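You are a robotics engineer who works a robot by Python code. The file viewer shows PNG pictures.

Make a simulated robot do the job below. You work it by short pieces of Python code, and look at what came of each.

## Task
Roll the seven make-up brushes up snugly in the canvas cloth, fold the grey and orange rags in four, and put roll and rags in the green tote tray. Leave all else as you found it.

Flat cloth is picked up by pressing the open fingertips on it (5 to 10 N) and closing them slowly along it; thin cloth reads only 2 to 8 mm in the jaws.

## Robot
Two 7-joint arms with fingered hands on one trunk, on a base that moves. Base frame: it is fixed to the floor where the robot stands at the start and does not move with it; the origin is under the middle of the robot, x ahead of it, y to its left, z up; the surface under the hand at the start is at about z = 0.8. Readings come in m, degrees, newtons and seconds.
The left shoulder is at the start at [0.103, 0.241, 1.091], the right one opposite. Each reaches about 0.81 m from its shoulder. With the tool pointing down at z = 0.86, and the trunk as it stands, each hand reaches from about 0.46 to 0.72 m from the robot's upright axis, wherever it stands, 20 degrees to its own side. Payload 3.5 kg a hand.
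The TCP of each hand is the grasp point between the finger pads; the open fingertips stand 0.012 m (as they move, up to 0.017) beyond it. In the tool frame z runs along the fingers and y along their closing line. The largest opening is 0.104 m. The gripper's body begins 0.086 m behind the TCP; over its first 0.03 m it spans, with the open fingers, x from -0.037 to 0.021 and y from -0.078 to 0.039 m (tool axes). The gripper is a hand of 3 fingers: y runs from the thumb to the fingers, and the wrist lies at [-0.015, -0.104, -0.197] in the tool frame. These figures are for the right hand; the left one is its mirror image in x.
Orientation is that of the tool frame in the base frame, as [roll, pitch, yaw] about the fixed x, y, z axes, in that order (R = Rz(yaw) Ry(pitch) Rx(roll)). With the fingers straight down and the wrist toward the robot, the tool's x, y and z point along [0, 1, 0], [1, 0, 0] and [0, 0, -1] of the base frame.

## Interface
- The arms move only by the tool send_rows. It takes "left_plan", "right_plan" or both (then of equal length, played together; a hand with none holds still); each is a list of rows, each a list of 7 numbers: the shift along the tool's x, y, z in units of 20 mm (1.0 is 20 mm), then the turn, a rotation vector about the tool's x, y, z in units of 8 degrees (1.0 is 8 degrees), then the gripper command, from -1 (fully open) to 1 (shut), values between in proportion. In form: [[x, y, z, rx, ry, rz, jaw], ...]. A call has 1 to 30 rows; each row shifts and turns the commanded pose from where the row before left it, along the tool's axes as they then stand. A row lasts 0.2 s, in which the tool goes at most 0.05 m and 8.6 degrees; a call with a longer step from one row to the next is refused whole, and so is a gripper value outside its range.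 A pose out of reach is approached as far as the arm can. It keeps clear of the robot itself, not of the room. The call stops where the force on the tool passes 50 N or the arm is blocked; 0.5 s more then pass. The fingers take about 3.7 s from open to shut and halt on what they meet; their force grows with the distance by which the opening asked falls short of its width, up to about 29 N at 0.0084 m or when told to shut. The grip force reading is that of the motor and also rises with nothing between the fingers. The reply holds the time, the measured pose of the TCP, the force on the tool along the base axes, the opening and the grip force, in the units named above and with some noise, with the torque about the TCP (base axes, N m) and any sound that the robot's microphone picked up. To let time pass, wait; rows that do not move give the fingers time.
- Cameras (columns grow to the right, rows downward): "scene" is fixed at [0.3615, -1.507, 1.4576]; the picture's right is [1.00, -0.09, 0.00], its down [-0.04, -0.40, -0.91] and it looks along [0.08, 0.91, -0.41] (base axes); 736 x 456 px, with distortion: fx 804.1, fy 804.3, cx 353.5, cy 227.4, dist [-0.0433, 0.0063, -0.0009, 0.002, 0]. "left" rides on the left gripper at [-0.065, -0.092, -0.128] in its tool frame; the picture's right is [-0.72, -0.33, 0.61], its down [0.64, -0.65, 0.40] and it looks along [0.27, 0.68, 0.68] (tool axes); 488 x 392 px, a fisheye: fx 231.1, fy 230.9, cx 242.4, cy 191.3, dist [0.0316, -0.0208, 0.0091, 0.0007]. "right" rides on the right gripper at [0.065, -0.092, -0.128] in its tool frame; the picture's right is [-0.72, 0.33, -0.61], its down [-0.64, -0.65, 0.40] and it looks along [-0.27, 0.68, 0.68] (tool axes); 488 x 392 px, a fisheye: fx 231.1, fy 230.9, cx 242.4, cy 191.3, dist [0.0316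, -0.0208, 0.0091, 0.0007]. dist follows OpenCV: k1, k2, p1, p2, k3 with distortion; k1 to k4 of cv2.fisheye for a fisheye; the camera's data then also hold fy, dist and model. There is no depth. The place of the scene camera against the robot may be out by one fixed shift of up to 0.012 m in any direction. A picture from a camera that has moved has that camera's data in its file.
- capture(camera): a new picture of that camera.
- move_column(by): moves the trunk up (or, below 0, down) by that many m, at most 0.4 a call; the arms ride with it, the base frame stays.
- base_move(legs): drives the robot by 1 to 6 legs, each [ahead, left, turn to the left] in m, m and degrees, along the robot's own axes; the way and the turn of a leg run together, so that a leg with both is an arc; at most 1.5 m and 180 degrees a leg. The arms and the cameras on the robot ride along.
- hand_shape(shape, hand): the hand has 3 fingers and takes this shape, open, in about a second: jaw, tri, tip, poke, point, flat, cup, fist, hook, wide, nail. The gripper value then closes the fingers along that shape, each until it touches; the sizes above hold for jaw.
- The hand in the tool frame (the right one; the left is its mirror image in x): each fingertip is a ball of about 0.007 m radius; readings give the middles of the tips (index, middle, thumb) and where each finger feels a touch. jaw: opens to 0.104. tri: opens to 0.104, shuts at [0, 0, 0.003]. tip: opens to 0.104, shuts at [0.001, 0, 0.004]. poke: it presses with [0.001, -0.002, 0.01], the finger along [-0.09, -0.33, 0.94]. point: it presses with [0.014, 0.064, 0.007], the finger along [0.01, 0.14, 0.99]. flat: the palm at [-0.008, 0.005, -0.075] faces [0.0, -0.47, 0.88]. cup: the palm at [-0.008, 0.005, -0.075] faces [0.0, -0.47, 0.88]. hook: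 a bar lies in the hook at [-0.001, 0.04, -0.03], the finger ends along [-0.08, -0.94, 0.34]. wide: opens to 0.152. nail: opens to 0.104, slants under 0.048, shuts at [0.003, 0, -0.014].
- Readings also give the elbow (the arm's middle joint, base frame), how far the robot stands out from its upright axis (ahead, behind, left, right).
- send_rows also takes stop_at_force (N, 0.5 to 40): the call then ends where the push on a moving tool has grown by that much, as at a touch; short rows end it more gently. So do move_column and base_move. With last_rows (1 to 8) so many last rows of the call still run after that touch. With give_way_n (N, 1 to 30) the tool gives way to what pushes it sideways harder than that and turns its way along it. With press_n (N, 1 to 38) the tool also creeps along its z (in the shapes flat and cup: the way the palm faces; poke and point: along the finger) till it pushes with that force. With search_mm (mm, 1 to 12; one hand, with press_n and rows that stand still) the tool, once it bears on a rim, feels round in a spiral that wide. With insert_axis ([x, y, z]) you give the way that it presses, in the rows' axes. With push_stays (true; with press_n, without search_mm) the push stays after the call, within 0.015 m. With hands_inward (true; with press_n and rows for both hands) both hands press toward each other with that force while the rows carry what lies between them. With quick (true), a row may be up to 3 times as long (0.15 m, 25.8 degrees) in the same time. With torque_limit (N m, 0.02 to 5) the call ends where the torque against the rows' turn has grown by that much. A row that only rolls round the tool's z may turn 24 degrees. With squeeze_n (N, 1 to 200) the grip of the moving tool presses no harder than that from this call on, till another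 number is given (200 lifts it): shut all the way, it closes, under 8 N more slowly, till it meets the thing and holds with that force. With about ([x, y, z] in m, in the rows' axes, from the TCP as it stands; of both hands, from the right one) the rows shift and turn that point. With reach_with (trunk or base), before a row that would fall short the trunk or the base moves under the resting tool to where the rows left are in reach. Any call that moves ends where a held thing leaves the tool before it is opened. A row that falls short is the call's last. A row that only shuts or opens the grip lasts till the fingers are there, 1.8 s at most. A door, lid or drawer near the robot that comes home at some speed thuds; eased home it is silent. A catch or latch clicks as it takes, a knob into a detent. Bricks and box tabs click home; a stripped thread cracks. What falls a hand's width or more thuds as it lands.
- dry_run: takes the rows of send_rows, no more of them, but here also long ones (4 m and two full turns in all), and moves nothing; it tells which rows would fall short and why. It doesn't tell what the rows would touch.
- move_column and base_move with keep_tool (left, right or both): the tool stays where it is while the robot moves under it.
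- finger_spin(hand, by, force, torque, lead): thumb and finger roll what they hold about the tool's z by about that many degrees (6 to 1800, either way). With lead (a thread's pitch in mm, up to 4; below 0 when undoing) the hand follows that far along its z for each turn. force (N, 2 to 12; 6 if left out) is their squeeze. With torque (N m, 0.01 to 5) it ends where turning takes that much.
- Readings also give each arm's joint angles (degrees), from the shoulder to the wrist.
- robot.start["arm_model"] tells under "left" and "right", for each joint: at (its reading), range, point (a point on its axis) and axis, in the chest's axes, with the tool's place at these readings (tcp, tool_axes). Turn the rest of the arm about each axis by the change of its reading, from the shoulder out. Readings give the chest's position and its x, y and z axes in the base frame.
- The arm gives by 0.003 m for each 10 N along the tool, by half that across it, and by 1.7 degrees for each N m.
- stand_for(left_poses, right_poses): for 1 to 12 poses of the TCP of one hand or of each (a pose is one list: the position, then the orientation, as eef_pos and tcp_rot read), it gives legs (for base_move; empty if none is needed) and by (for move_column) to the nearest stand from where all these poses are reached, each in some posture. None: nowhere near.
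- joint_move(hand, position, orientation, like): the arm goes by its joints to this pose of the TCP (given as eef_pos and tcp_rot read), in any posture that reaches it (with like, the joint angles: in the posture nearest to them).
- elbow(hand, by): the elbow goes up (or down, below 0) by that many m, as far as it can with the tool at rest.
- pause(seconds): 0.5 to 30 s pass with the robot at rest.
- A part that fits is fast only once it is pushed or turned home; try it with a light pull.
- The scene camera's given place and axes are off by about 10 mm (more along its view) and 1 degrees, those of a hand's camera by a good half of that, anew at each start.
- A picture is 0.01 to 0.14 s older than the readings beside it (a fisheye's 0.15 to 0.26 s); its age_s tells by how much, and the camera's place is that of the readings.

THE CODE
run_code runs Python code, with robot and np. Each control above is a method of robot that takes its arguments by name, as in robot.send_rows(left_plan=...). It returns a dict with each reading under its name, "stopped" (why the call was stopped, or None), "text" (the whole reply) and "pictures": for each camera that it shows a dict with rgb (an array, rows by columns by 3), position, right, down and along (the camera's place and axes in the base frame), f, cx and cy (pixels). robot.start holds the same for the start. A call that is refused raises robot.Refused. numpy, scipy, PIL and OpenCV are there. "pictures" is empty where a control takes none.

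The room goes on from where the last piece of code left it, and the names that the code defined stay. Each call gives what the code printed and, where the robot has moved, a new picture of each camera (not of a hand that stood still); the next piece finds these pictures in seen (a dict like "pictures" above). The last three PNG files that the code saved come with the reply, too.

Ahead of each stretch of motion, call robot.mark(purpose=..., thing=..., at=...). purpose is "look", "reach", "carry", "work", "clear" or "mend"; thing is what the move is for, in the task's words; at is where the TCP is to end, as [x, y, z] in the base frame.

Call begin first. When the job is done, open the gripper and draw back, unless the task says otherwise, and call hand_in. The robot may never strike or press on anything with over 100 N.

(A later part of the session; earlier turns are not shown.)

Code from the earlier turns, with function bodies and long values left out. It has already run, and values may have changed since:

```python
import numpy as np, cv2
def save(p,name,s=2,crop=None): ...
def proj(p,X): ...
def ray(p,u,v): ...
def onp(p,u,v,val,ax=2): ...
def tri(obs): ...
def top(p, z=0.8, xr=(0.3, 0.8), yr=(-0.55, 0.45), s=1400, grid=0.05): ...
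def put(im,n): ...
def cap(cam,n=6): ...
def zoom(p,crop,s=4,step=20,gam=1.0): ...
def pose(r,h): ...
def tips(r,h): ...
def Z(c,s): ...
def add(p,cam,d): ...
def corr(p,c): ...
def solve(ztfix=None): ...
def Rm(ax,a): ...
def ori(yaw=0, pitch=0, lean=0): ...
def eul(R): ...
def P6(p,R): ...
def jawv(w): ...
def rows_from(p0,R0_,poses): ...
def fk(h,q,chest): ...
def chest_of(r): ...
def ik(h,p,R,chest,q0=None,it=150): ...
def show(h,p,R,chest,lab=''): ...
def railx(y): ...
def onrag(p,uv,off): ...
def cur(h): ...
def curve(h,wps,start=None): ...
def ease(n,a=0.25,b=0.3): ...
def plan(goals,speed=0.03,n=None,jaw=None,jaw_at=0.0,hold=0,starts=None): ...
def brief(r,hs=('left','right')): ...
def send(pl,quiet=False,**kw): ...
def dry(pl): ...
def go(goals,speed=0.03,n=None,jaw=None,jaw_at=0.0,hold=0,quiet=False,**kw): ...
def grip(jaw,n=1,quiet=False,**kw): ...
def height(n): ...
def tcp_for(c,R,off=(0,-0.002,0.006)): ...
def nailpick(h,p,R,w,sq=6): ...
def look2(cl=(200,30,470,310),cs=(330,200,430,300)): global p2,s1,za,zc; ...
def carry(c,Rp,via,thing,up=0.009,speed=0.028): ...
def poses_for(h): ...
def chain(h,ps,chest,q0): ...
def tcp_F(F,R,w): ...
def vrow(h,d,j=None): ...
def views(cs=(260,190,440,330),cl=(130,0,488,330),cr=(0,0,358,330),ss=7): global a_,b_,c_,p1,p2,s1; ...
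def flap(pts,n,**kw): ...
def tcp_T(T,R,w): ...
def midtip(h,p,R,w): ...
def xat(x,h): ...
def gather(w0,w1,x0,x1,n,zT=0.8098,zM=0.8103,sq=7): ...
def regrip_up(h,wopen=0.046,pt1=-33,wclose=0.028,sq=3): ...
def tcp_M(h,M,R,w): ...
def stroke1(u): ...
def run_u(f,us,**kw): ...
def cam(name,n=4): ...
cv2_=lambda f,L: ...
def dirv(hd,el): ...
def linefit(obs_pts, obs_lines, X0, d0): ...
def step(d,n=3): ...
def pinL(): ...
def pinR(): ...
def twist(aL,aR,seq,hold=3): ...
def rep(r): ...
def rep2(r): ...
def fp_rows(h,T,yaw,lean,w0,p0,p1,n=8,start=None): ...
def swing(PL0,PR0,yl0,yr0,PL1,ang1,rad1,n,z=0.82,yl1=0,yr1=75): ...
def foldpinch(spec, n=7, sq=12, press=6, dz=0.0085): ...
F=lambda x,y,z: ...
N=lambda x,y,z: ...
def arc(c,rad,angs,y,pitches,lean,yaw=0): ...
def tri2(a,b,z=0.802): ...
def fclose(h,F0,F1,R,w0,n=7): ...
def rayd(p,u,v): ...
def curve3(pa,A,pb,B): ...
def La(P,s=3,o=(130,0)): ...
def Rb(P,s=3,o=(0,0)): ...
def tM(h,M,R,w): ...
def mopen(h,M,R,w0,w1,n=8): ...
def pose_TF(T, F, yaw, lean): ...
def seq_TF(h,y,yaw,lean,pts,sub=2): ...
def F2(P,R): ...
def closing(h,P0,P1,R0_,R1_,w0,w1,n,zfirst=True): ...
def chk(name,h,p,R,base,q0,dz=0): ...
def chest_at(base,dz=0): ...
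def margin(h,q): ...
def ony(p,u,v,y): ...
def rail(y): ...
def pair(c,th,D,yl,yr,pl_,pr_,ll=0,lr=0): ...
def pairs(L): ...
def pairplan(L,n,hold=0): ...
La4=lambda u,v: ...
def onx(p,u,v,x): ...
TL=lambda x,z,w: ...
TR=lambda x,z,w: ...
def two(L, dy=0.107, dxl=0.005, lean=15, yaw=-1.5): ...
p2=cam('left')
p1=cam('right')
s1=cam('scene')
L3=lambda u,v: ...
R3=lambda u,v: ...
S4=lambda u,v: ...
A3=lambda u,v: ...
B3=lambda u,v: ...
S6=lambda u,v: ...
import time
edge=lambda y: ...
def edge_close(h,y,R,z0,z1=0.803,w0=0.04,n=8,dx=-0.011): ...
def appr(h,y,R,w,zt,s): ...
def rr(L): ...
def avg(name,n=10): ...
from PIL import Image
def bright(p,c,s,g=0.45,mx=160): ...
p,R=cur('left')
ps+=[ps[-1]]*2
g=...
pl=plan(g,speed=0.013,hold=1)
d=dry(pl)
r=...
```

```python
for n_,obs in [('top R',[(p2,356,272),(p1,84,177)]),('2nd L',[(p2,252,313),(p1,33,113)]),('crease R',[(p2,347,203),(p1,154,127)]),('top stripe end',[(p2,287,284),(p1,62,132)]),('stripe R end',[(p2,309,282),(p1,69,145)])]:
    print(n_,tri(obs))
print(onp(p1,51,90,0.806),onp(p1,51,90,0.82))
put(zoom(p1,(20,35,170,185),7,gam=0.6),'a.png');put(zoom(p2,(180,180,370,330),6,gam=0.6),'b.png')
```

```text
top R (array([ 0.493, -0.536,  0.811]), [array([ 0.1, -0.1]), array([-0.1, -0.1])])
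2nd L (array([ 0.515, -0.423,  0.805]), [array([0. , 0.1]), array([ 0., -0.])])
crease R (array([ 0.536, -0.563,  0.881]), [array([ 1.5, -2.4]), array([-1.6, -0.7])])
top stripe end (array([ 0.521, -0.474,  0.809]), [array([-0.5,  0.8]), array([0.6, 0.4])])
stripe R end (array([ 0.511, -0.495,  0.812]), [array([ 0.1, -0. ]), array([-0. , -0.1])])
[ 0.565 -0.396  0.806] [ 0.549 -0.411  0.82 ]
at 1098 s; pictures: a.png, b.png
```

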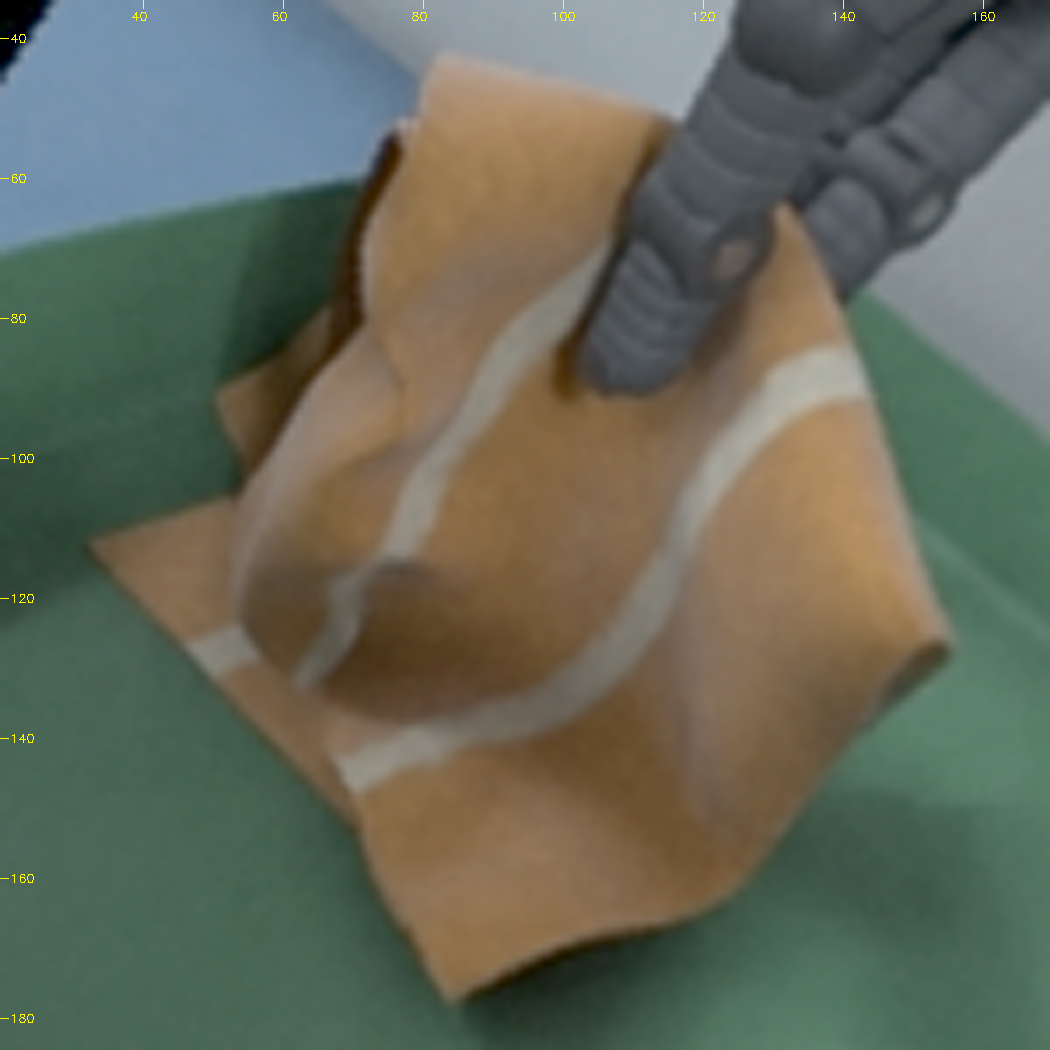

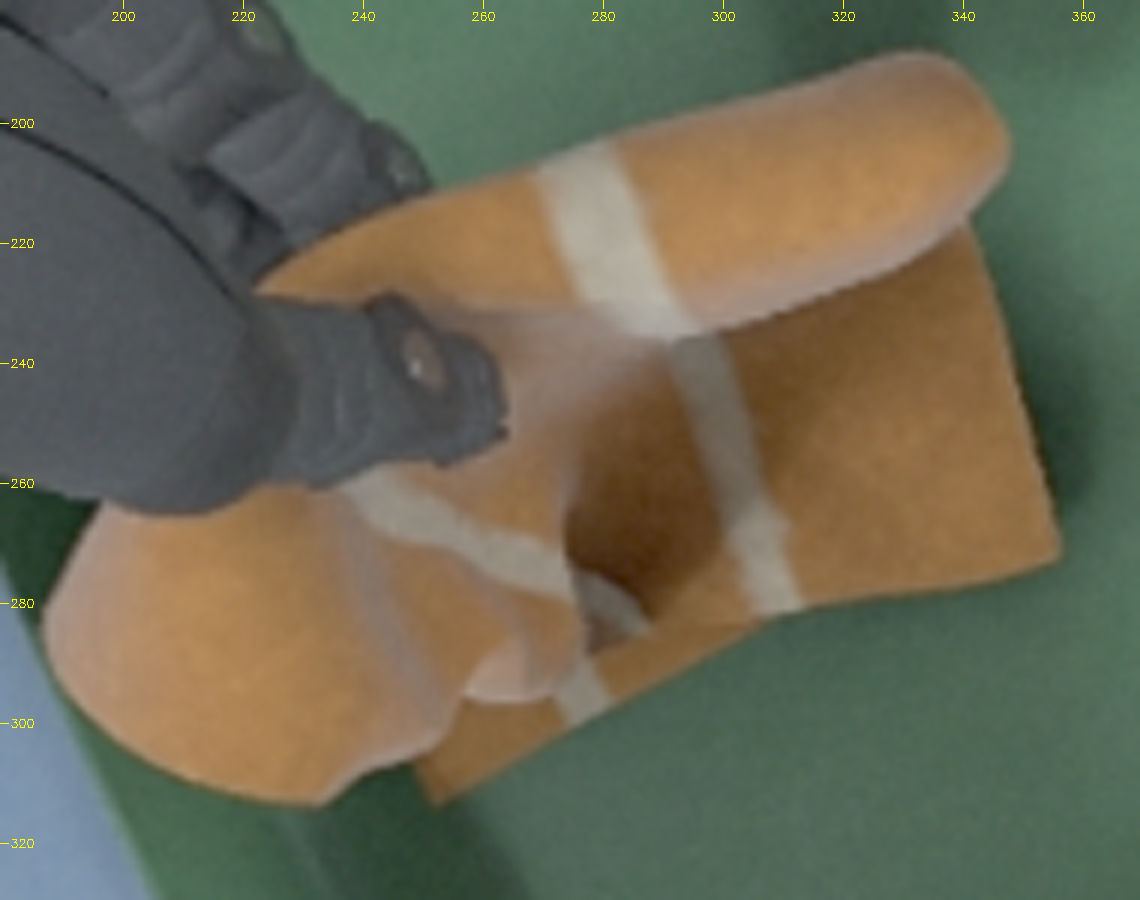

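```python
g={'left':[(np.array([0.572,-0.496,0.903]),ori(-1.3,14,2)),(np.array([0.602,-0.50,0.908]),ori(-1.3,13,2))]}
pl=plan(g,speed=0.012,hold=2)
d=dry(pl)
if 'every row is in reach' in d:
    r=send(pl,squeeze_n=11)
    s1=cam('scene');p2=cam('left');p1=cam('right')
    put(zoom(p1,(30,20,200,190),6,gam=0.6),'a.png');put(zoom(p2,(180,180,370,330),6,gam=0.6),'b.png');put(zoom(s1,(350,250,480,400),7,gam=0.7),'c.png')
```

```text
9 rows: every row is in reach
left fingertips at the last pose, as now bent (base frame): [[0.606, -0.507, 0.902], [0.607, -0.489, 0.901], [0.593, -0.499, 0.906]]
t=1099.9 stopped=None
 l p=[ 0.602 -0.499  0.908] rot=[-166.9, 2.1, 89.2] F=[-0.3, 0.0, -1.0] open=0.0000 ff=10.6 q=[ 81   4 -73  54  51 -75  49]
 extra {'left_mean force': [-0.07, -0.15, -0.86], 'right_mean force': [1.33, -0.29, 0.94], "left joints allow a turn about the tool's z of": [60.0, -40.0]}
at 1100 s; pictures: scene, left, a.png, b.png, c.png
```

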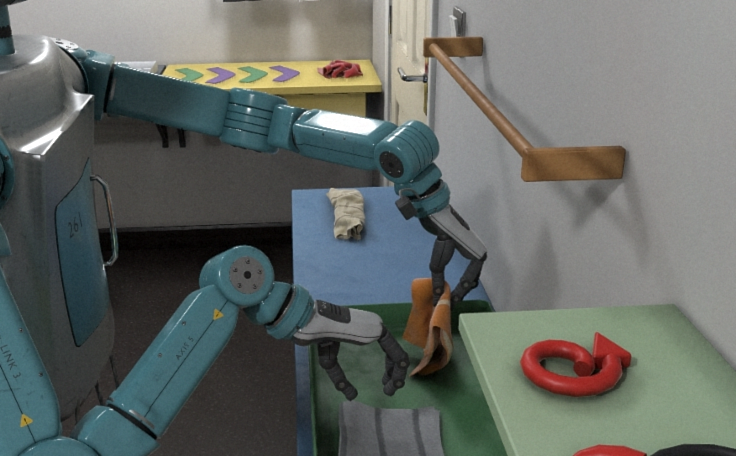

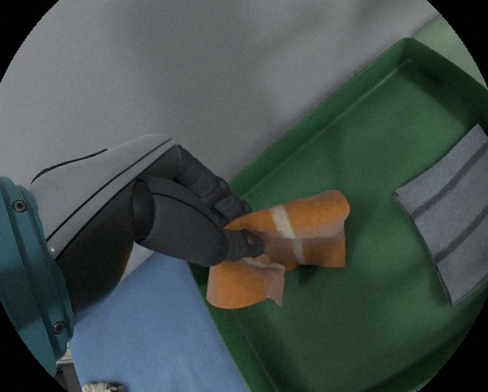

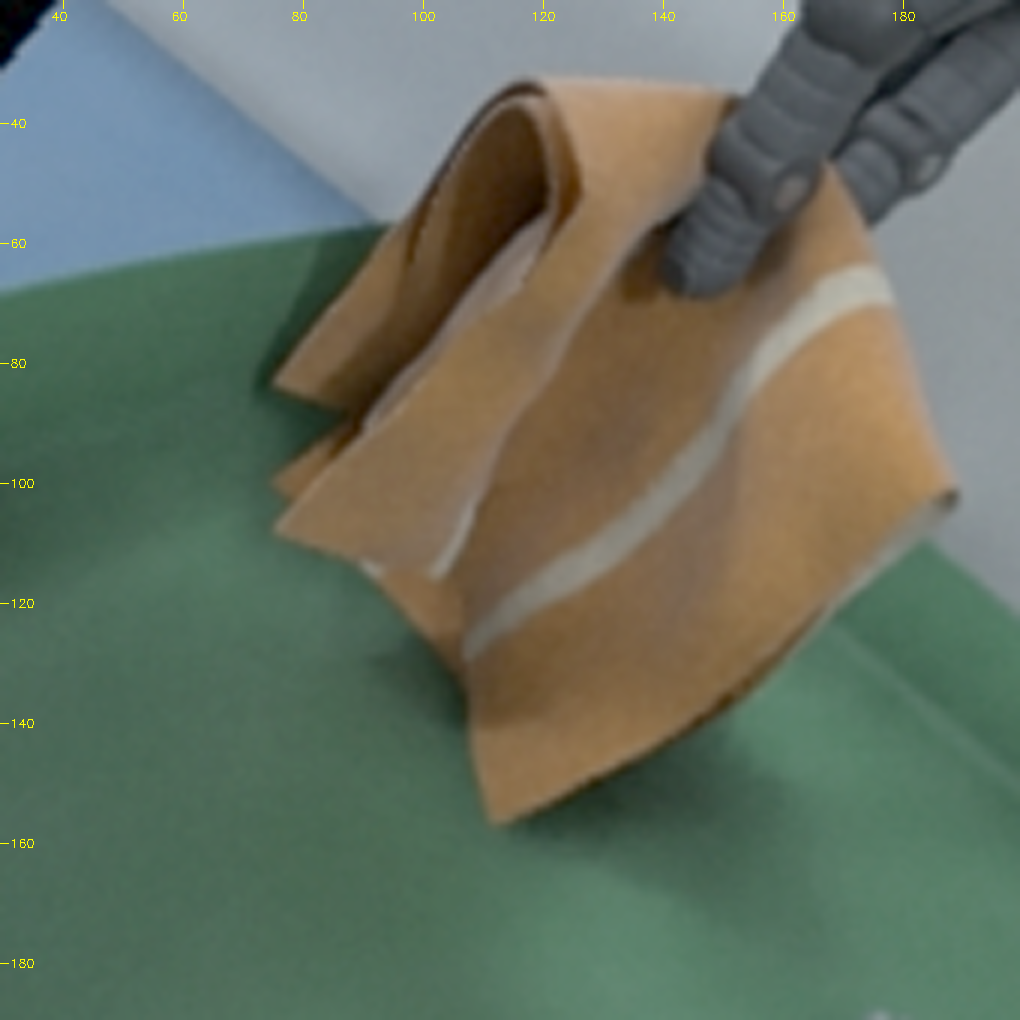

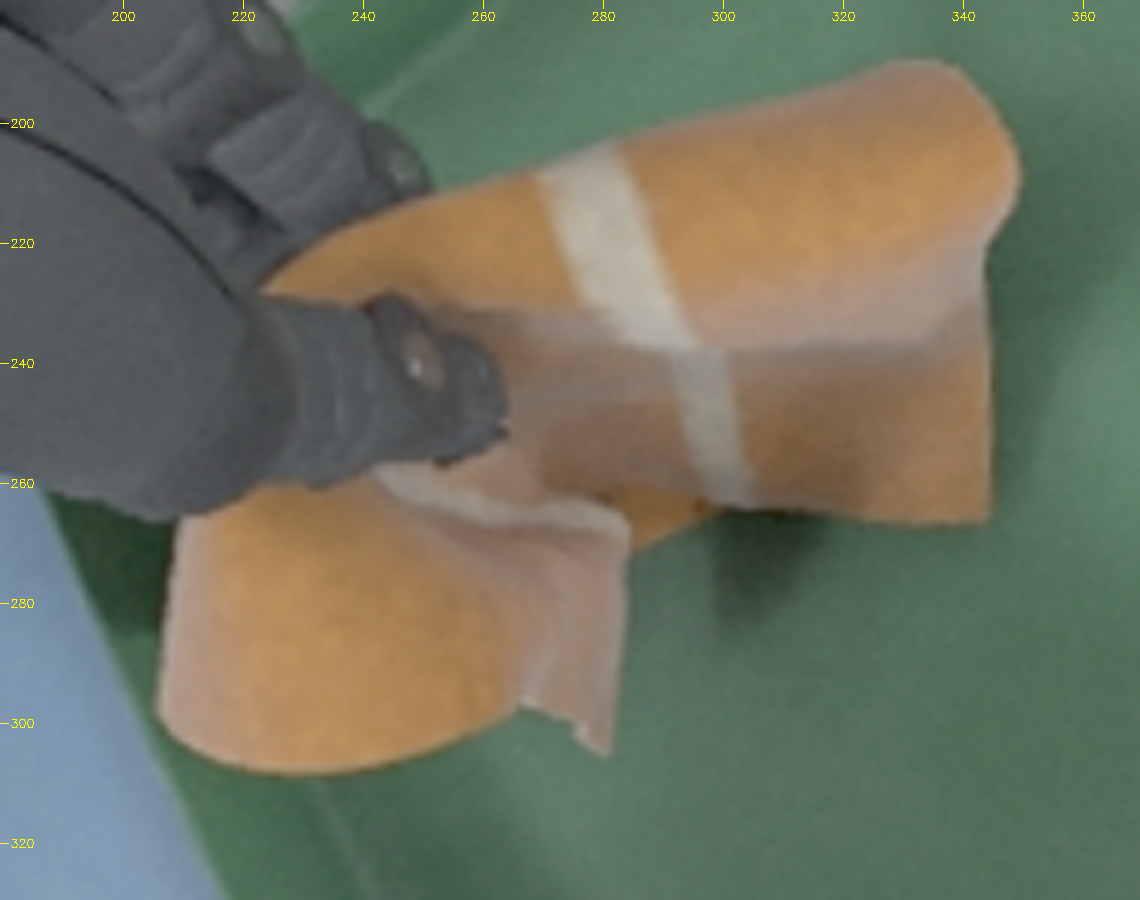

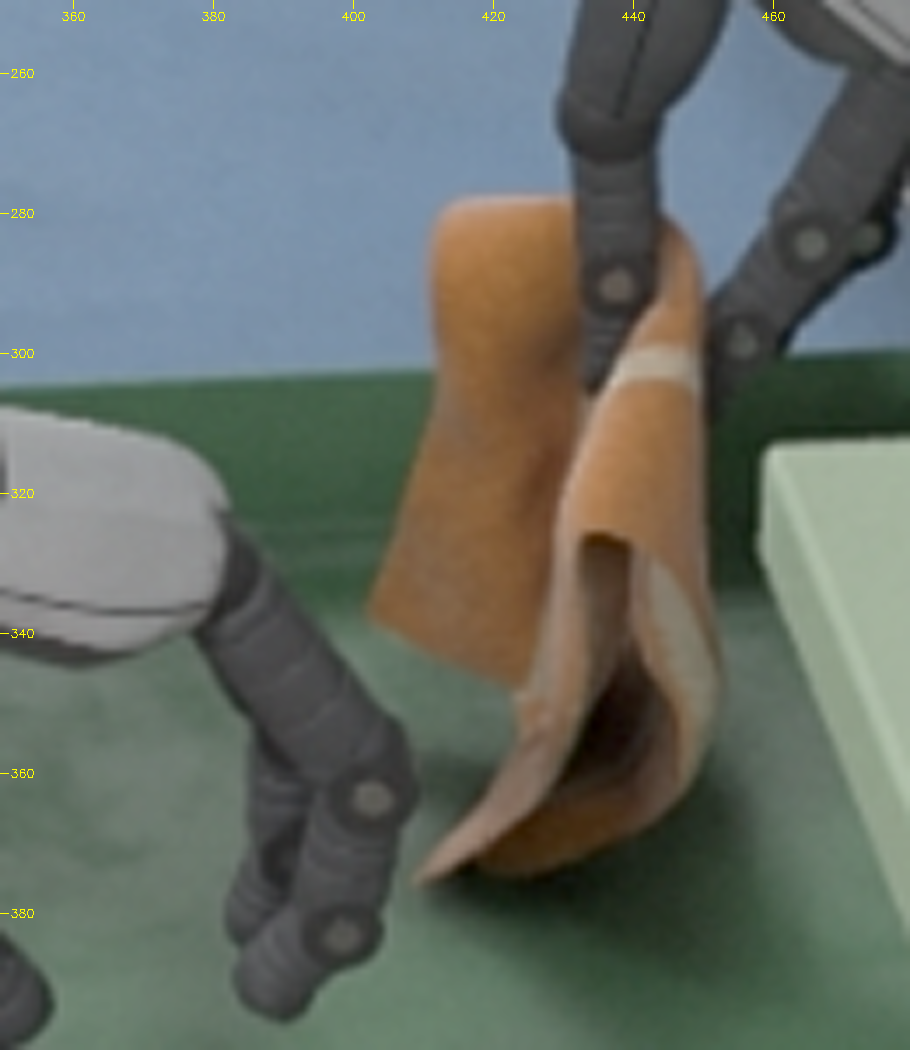

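```python
for n_,obs in [('top L',[(p2,281,305),(p1,76,108),(s1,402,337)]),('top stripe L',[(p2,284,266),(p1,103,116)]),('stripe R',[(p2,301,264),(p1,108,128)]),('top R',[(p2,344,266),(p1,112,157),(s1,409,376)]),('crease R',[(p1,189,102),(s1,435,326)]),('crease L',[(p1,120,33),(s1,413,279)])]:
    print(n_,tri(obs))
print(onp(p1,75,83,0.806),onp(p1,75,100,0.806))
```

```text
top L (array([ 0.549, -0.462,  0.826]), [array([0.8, 1.7]), array([-0.2,  0.1]), array([ 1.4, -0. ])])
top stripe L (array([ 0.585, -0.484,  0.815]), [array([-0.1,  0.1]), array([0.1, 0.1])])
stripe R (array([ 0.577, -0.501,  0.811]), [array([ 0.6, -0.7]), array([-0.6, -0.4])])
top R (array([ 0.547, -0.535,  0.805]), [array([0.9, 0.9]), array([-0.5,  0.2]), array([ 1.2, -0.3])])
crease R (array([ 0.572, -0.573,  0.908]), [array([-0.2,  0.7]), array([ 0.1, -0.6])])
crease L (array([ 0.56 , -0.469,  0.927]), [array([-0.1,  0.4]), array([ 0. , -0.3])])
[ 0.613 -0.397  0.806] [ 0.583 -0.431  0.806]
at 1100 s; pictures: none, as the robot has not moved
```

```python
yy=-0.508
g={'left':[(np.array([0.55,-0.502,0.965]),ori(-1.3,11,2)),(np.array([0.44,-0.505,0.982]),ori(-1.3,10,2)),(np.array([0.378,yy,0.966]),ori(-1.3,12,2)),(np.array([0.388,yy,0.930]),ori(-1.3,14,2)),(np.array([0.435,yy,0.903]),ori(-1.3,18,2)),(np.array([0.482,yy,0.868]),ori(-1.3,22,2))]}
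pl=plan(g,speed=0.022,hold=1)
d=dry(pl)
if 'every row is in reach' in d:
    r=send(pl,squeeze_n=11)
    views(cs=(260,230,480,456),cl=(130,60,488,392),cr=(0,0,358,330),ss=4)
```

```text
25 rows: every row is in reach
left fingertips at the last pose, as now bent (base frame): [[0.485, -0.515, 0.862], [0.486, -0.497, 0.861], [0.472, -0.508, 0.868]]
t=1105.2 stopped=None
 l p=[ 0.482 -0.508  0.869] rot=[-158.2, 2.0, 89.3] F=[-0.3, -0.3, -1.3] open=0.0000 ff=10.6 q=[ 78  13 -83  83  58 -82  69]
 extra {"left joints allow a turn about the tool's z of": [100.0, -70.0]}
at 1105 s; pictures: scene, left, a.png, b.png, c.png
```

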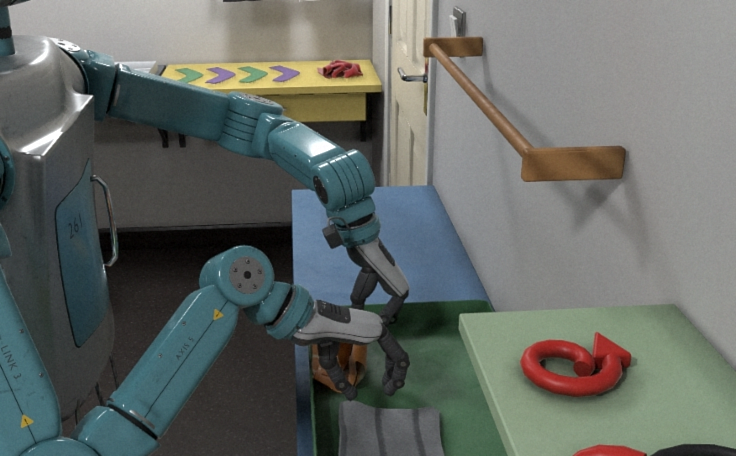

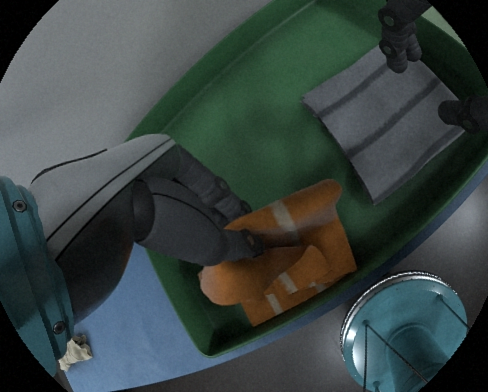

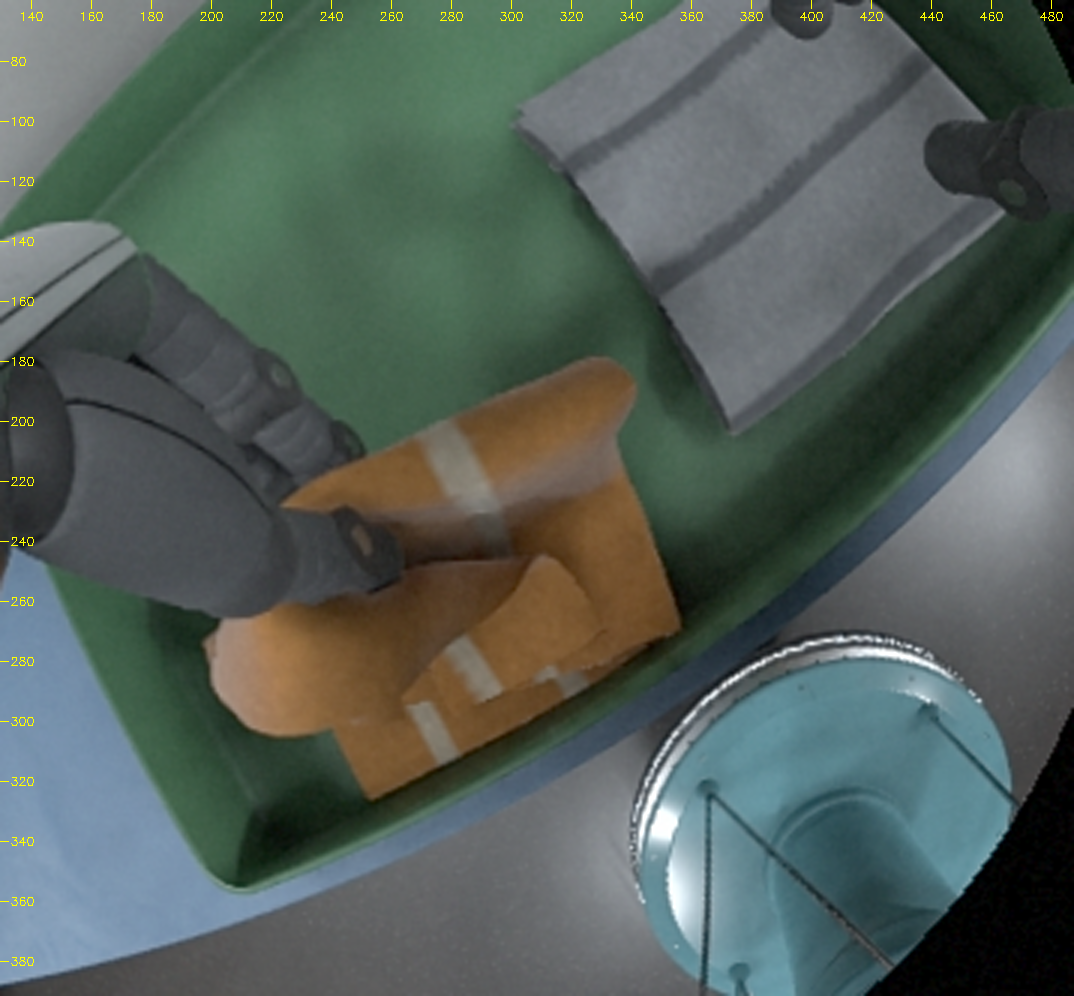

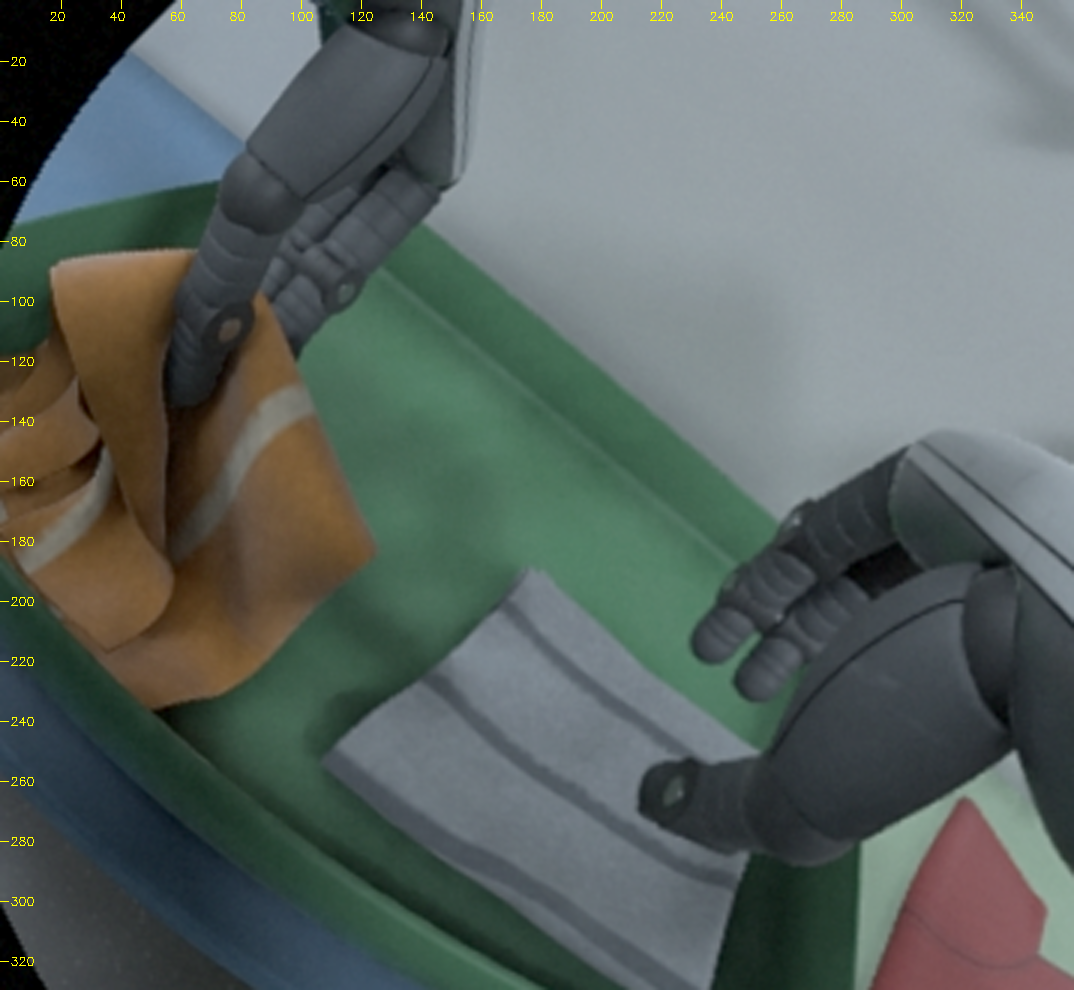

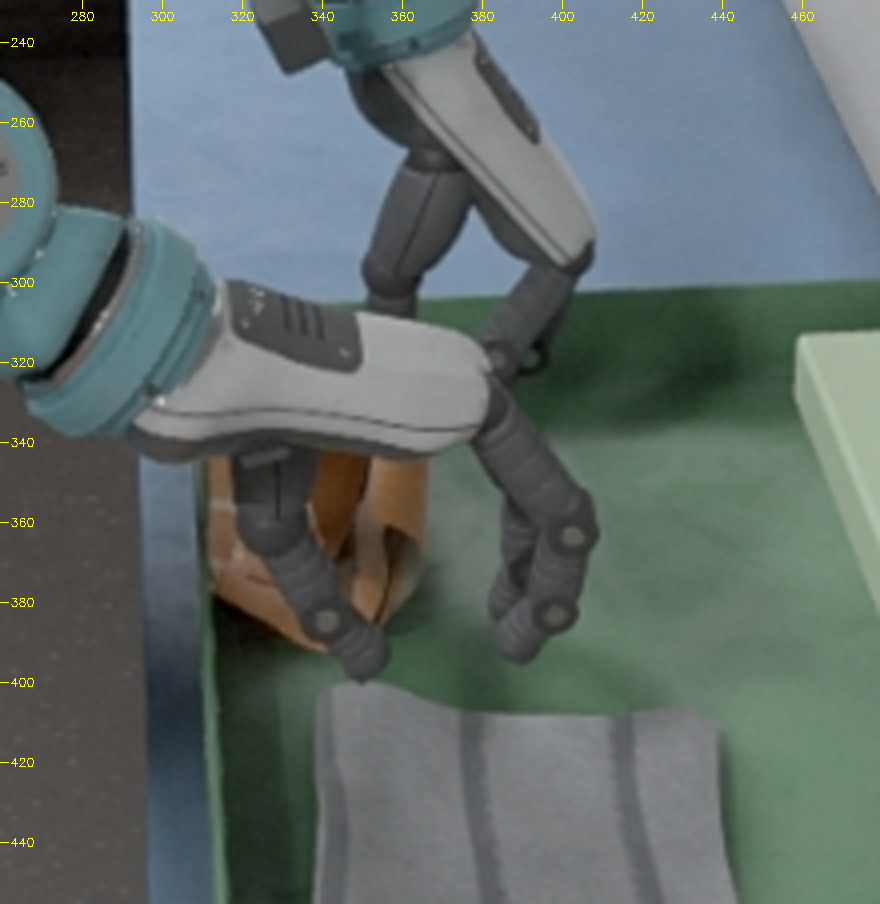

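```python
R=ori(-1.3,20,2)
g={'left':[(np.array([0.520,yy,0.848]),ori(-1.3,22,2)),(np.array([0.542,yy,0.823]),R)]}
pl=plan(g,speed=0.014)
ps=[];p=g['left'][-1][0]
for i in range(1,8): ps.append((p+np.array([0.010*i/7,0,0.004*i/7]),R,jawv(0.036*i/7+0.002)))
q=ps[-1][0]
for u in ease(7): ps.append((q+np.array([0.012*u,0,0.062*u]),ori(-1.3,20-12*u,2),jawv(0.038)))
pl['left_plan']+=rows_from(p,R,ps)
d=dry(pl)
if 'every row is in reach' in d:
    r=send(pl,squeeze_n=11)
    views(cs=(260,230,480,456),cl=(130,60,488,392),cr=(0,0,358,330),ss=4)
```

```text
22 rows: every row is in reach
left fingertips at the last pose, as now bent (base frame): [[0.568, -0.514, 0.883], [0.569, -0.496, 0.882], [0.554, -0.507, 0.886]]
t=1110.3 stopped=None
 l p=[ 0.564 -0.508  0.888] rot=[-171.5, 2.0, 89.0] F=[-0.2, 0.0, -1.0] open=0.0377 ff=0.1 q=[ 81  11 -84  74  49 -74  66]
 extra {"left joints allow a turn about the tool's z of": [80.0, -60.0]}
at 1110 s; pictures: scene, left, a.png, b.png, c.png
```

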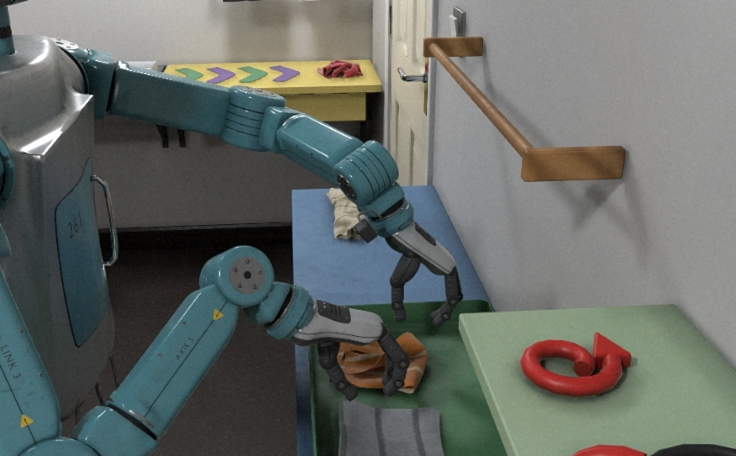

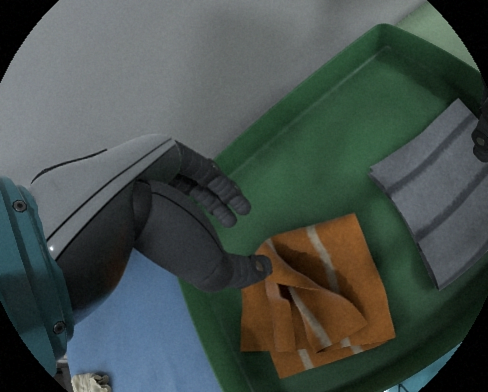

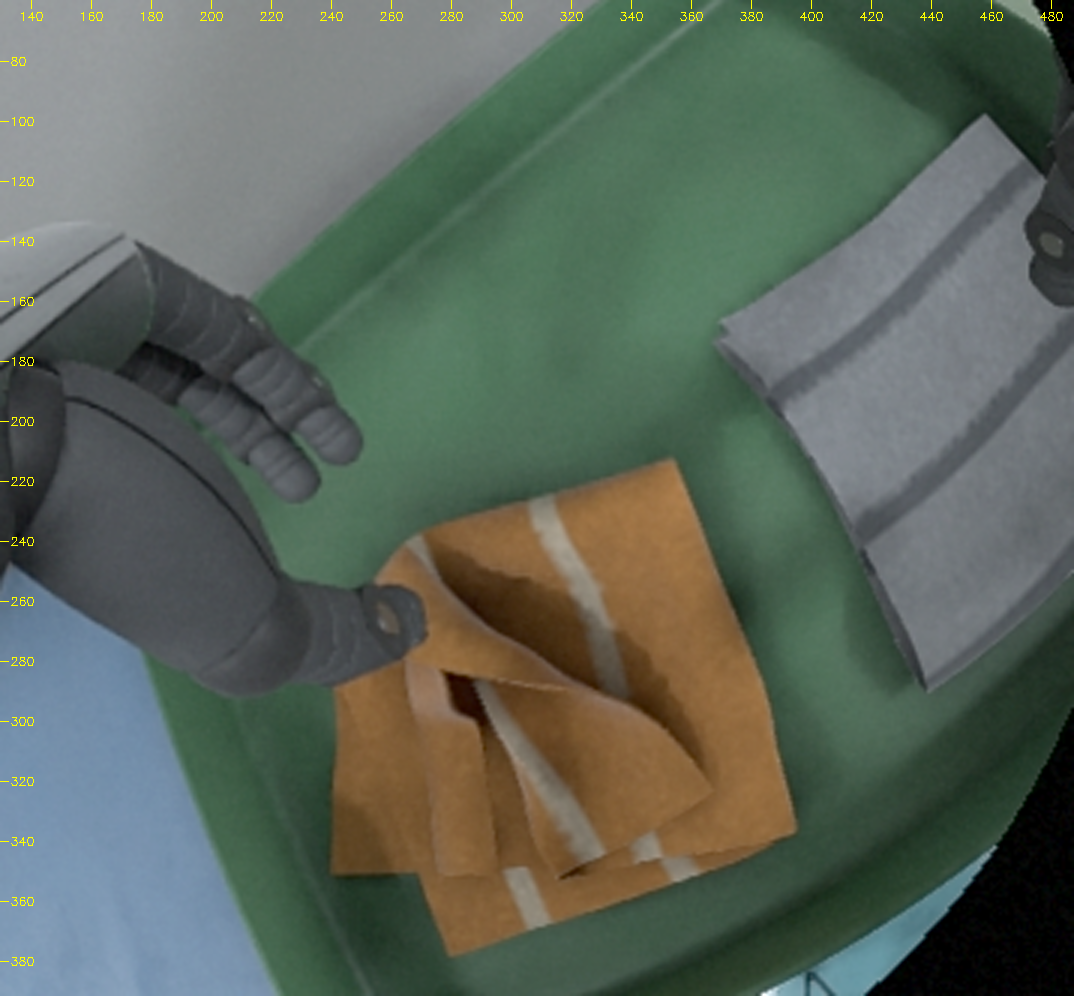

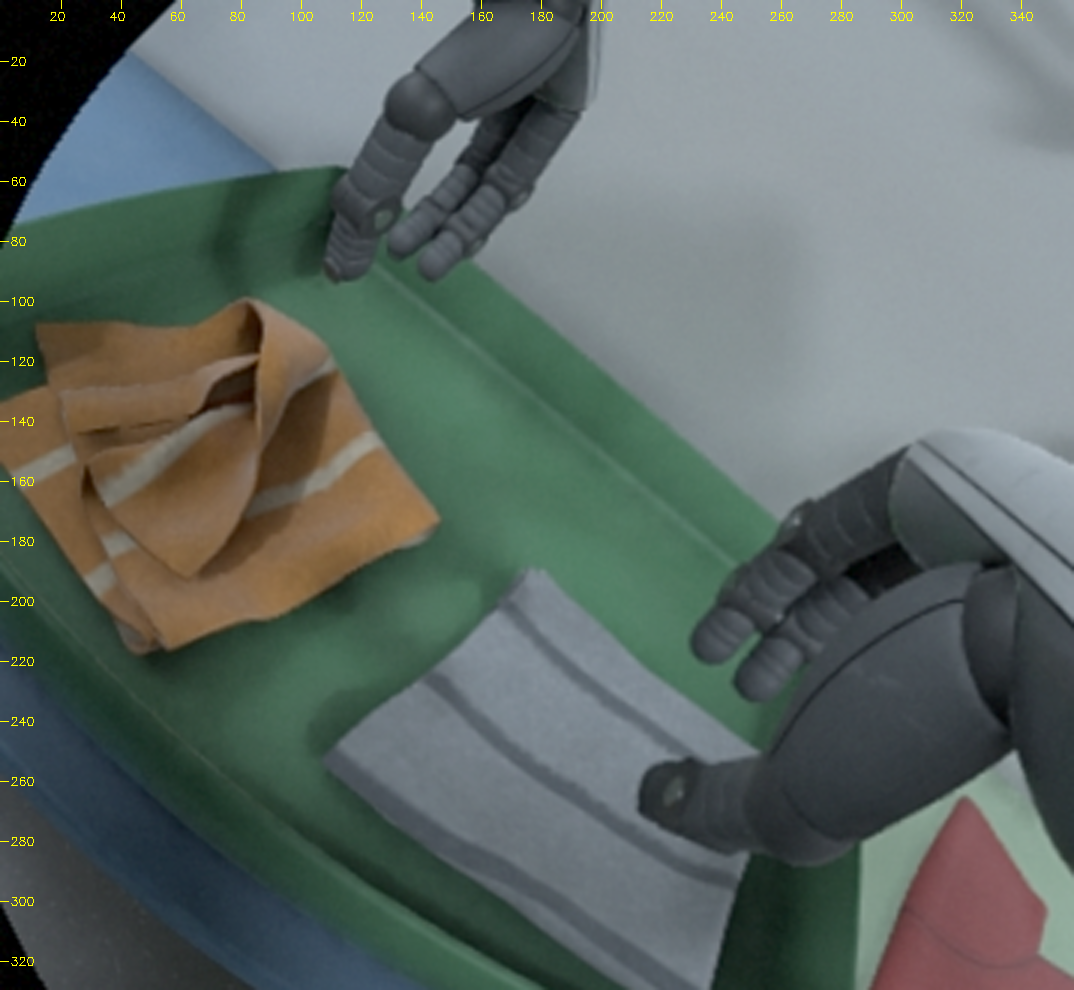

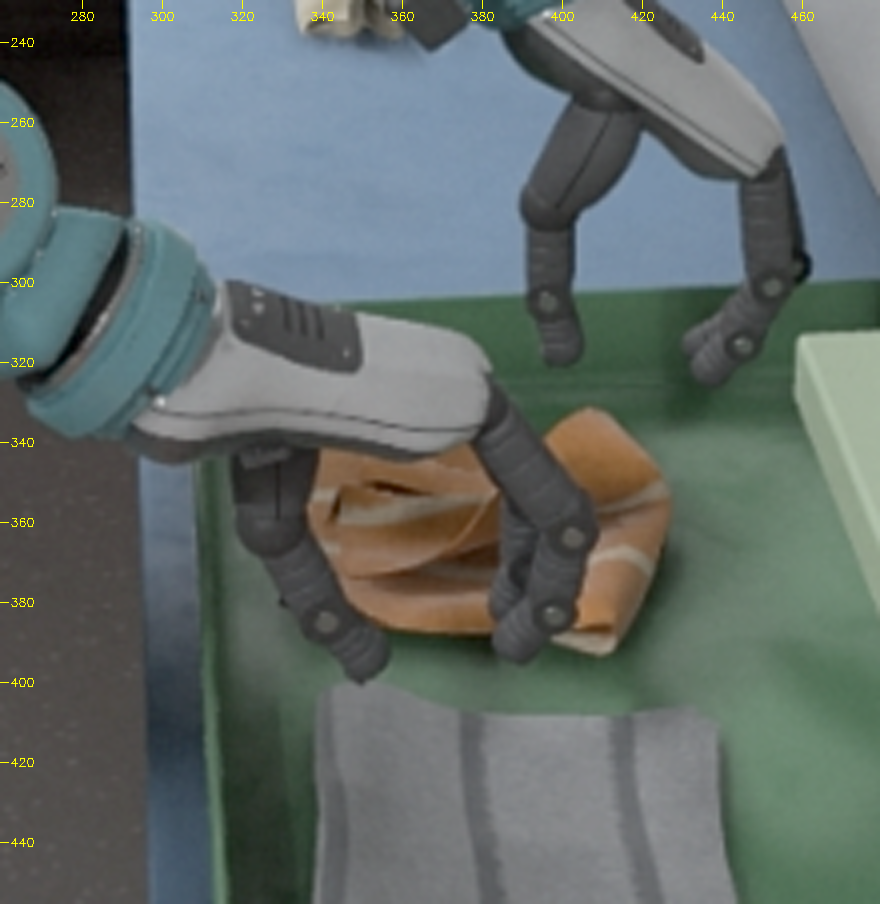

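```python
qa=avg('left');qb=avg('right')
bright(qa,(230,200,410,385),6,g=0.8,mx=190).save('a.png');bright(qb,(0,90,160,225),7,g=0.8,mx=190).save('b.png')
for n_,obs in [('flap corner',[(p2,367,323),(p1,63,192)]),('flap stripe end',[(p2,329,346),(p1,36,166)]),('flap fold end',[(p2,316,352),(p1,27,156)]),('strip corner R',[(p2,294,351),(p1,24,143)]),('strip corner L',[(p2,276,351),(p1,20,130)]),('L corner',[(p2,240,351),(p1,12,108)]),('low L',[(p2,280,378),(p1,-2,135)]),('near R',[(p2,395,337),(p1,55,215)]),('crease R',[(p2,355,213),(p1,146,173)]),('crease stripe',[(p2,269,239),(p1,109,121)]),('cross',[(p2,320,289),(p1,86,150)]),('hole',[(p2,278,284),(p1,86,118)])]:
    print(n_,tri(obs))
```

```text
flap corner (array([ 0.46 , -0.535,  0.815]), [array([ 0.1, -0.2]), array([-0.2, -0.1])])
flap stripe end (array([ 0.46 , -0.496,  0.816]), [array([ 0.3, -0.3]), array([-0.3, -0.2])])
flap fold end (array([ 0.46 , -0.482,  0.816]), [array([-0.3,  0.4]), array([0.3, 0.3])])
strip corner R (array([ 0.471, -0.463,  0.812]), [array([ 0.2, -0.2]), array([-0.2, -0.2])])
strip corner L (array([ 0.479, -0.445,  0.812]), [array([-0.2,  0.2]), array([0.2, 0.2])])
L corner (array([ 0.495, -0.403,  0.807]), [array([ 0., -0.]), array([-0.,  0.])])
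low L (array([ 0.452, -0.438,  0.816]), [array([ 0.9, -1. ]), array([-0.9, -0.9])])
near R (array([ 0.435, -0.548,  0.819]), [array([-0.6,  0.7]), array([0.7, 0.4])])
crease R (array([ 0.545, -0.582,  0.821]), [array([-0.1,  0.2]), array([0.1, 0.1])])
crease stripe (array([ 0.579, -0.5  ,  0.819]), [array([-0.8,  1.1]), array([0.9, 0.6])])
cross (array([ 0.509, -0.519,  0.825]), [array([ 0.2, -0.3]), array([-0.3, -0.2])])
hole (array([ 0.532, -0.493,  0.839]), [array([-0.1,  0.1]), array([0.1, 0.1])])
at 1110 s; pictures: a.png, b.png
```

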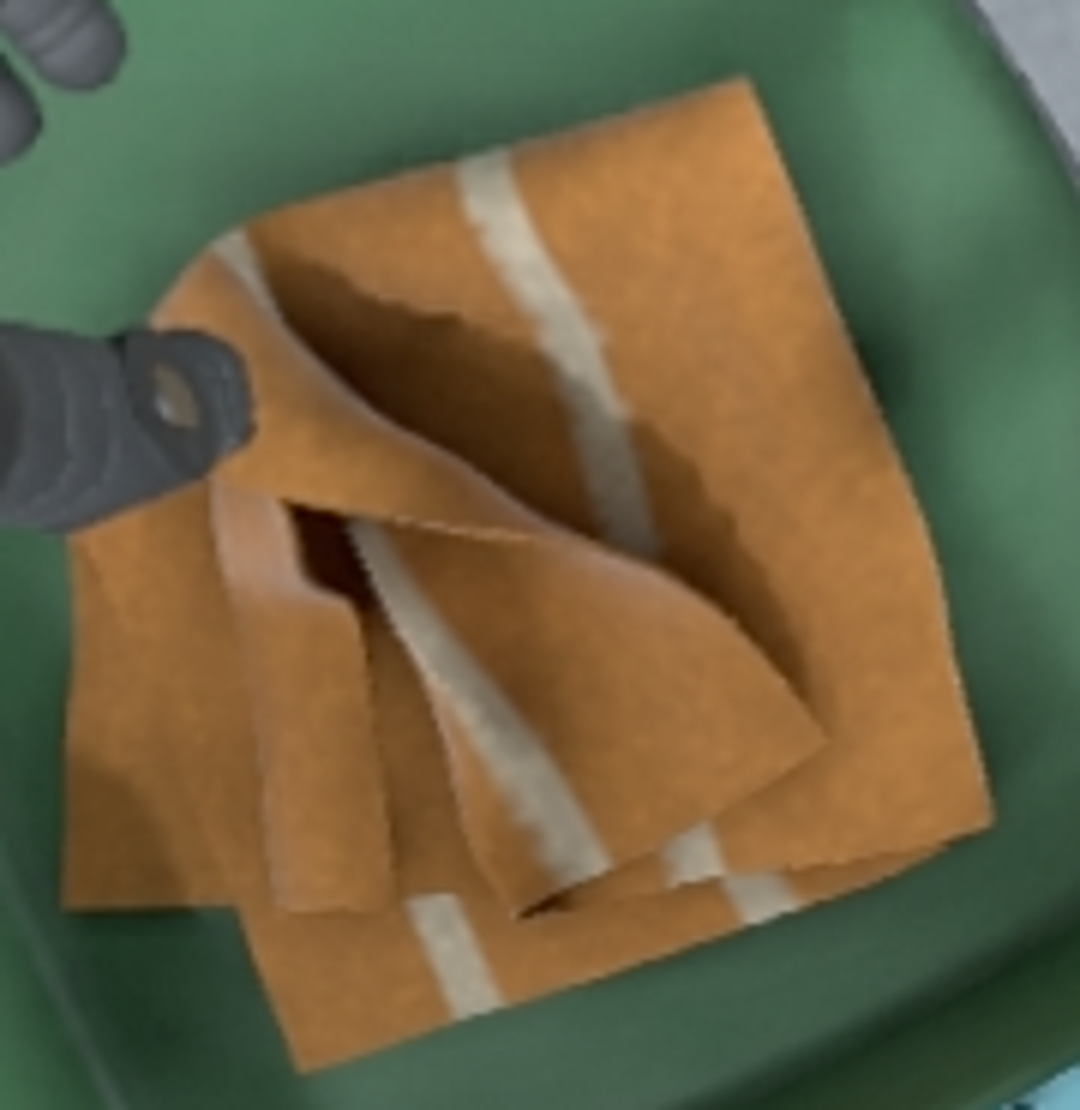

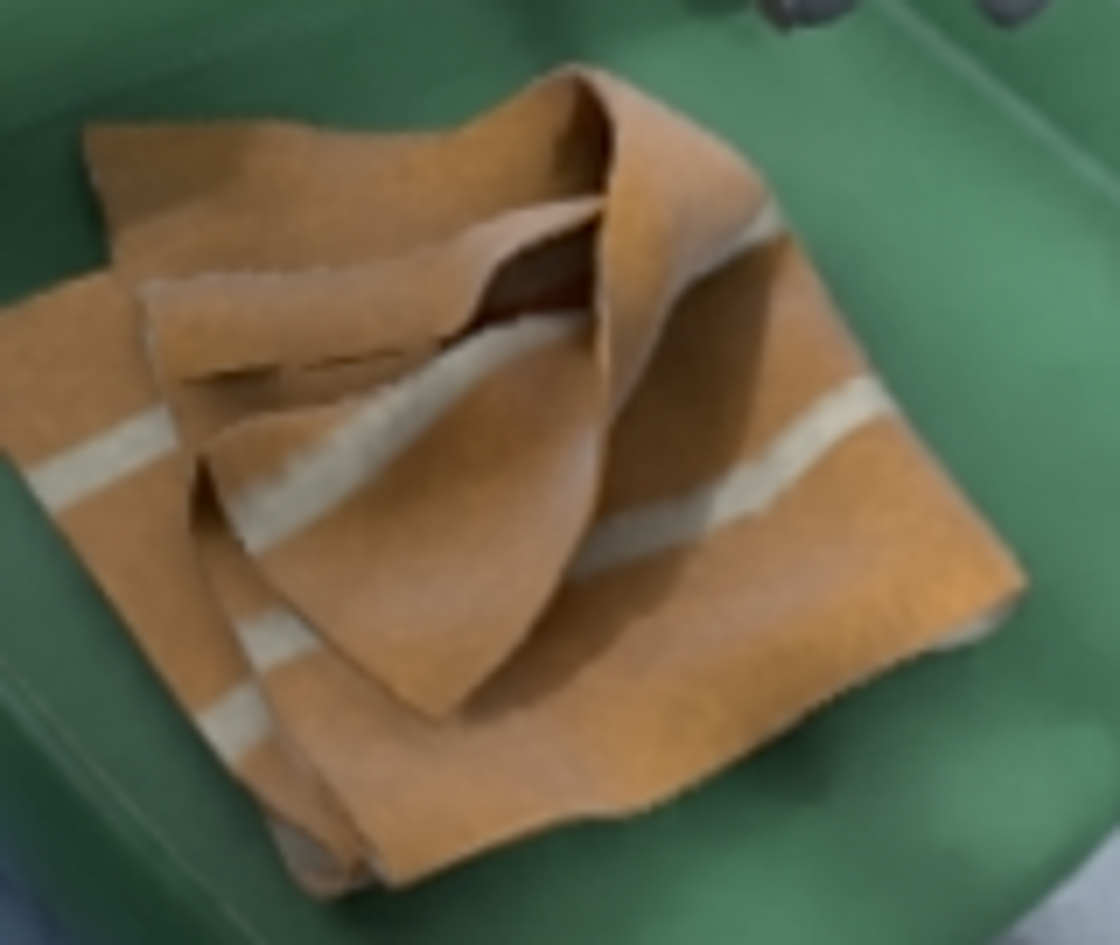

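```python
for n_,obs in [('edge top',[(p1,83,99.5),(s1,407,331.5)]),('edge top b',[(p1,85,101),(s1,406,332)]),('edge right',[(p1,87.5,108),(s1,400,334.5)]),('apex',[(p1,109,118),(s1,426.5,351)]),('apex stripe',[(p1,109,121),(s1,426,352)]),('crease stripe R',[(p1,125,145),(s1,421,370)]),('crease R',[(p1,146,173),(s1,413,386)]),('crease R low',[(p1,141,179),(s1,410,393)])]:
    print(n_,tri(obs))
print(onp(p1,66,108,0.807),onp(p1,40,107,0.807))
put(zoom(s1,(325,320,440,405),10,gam=0.7),'c.png')
Image.fromarray(top(p2,0.815,(0.41,0.63),(-0.62,-0.38),4000,0.02)).save('a.png')
Image.fromarray(top(p1,0.815,(0.41,0.63),(-0.62,-0.38),4000,0.02)).save('b.png')
```

```text
edge top (array([ 0.554, -0.465,  0.837]), [array([-0.2,  0.7]), array([ 0.2, -0.5])])
edge top b (array([ 0.551, -0.47 ,  0.84 ]), [array([-0.1,  0.6]), array([ 0.1, -0.5])])
edge right (array([ 0.54 , -0.485,  0.844]), [array([-0.1,  0.1]), array([ 0. , -0.1])])
apex (array([ 0.578, -0.497,  0.822]), [array([-0.3,  1.1]), array([ 0.3, -0.9])])
apex stripe (array([ 0.576, -0.5  ,  0.821]), [array([-0.1,  0.3]), array([ 0.1, -0.3])])
crease stripe R (array([ 0.562, -0.54 ,  0.818]), [array([-0.3,  1.3]), array([ 0.5, -1. ])])
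crease R (array([ 0.543, -0.583,  0.821]), [array([-0.3,  1.2]), array([ 0.6, -0.9])])
crease R low (array([ 0.54 , -0.583,  0.811]), [array([-0.6,  2.2]), array([ 1. , -1.6])])
[ 0.557 -0.44   0.807] [ 0.527 -0.42   0.807]
at 1110 s; pictures: c.png, a.png, b.png
```

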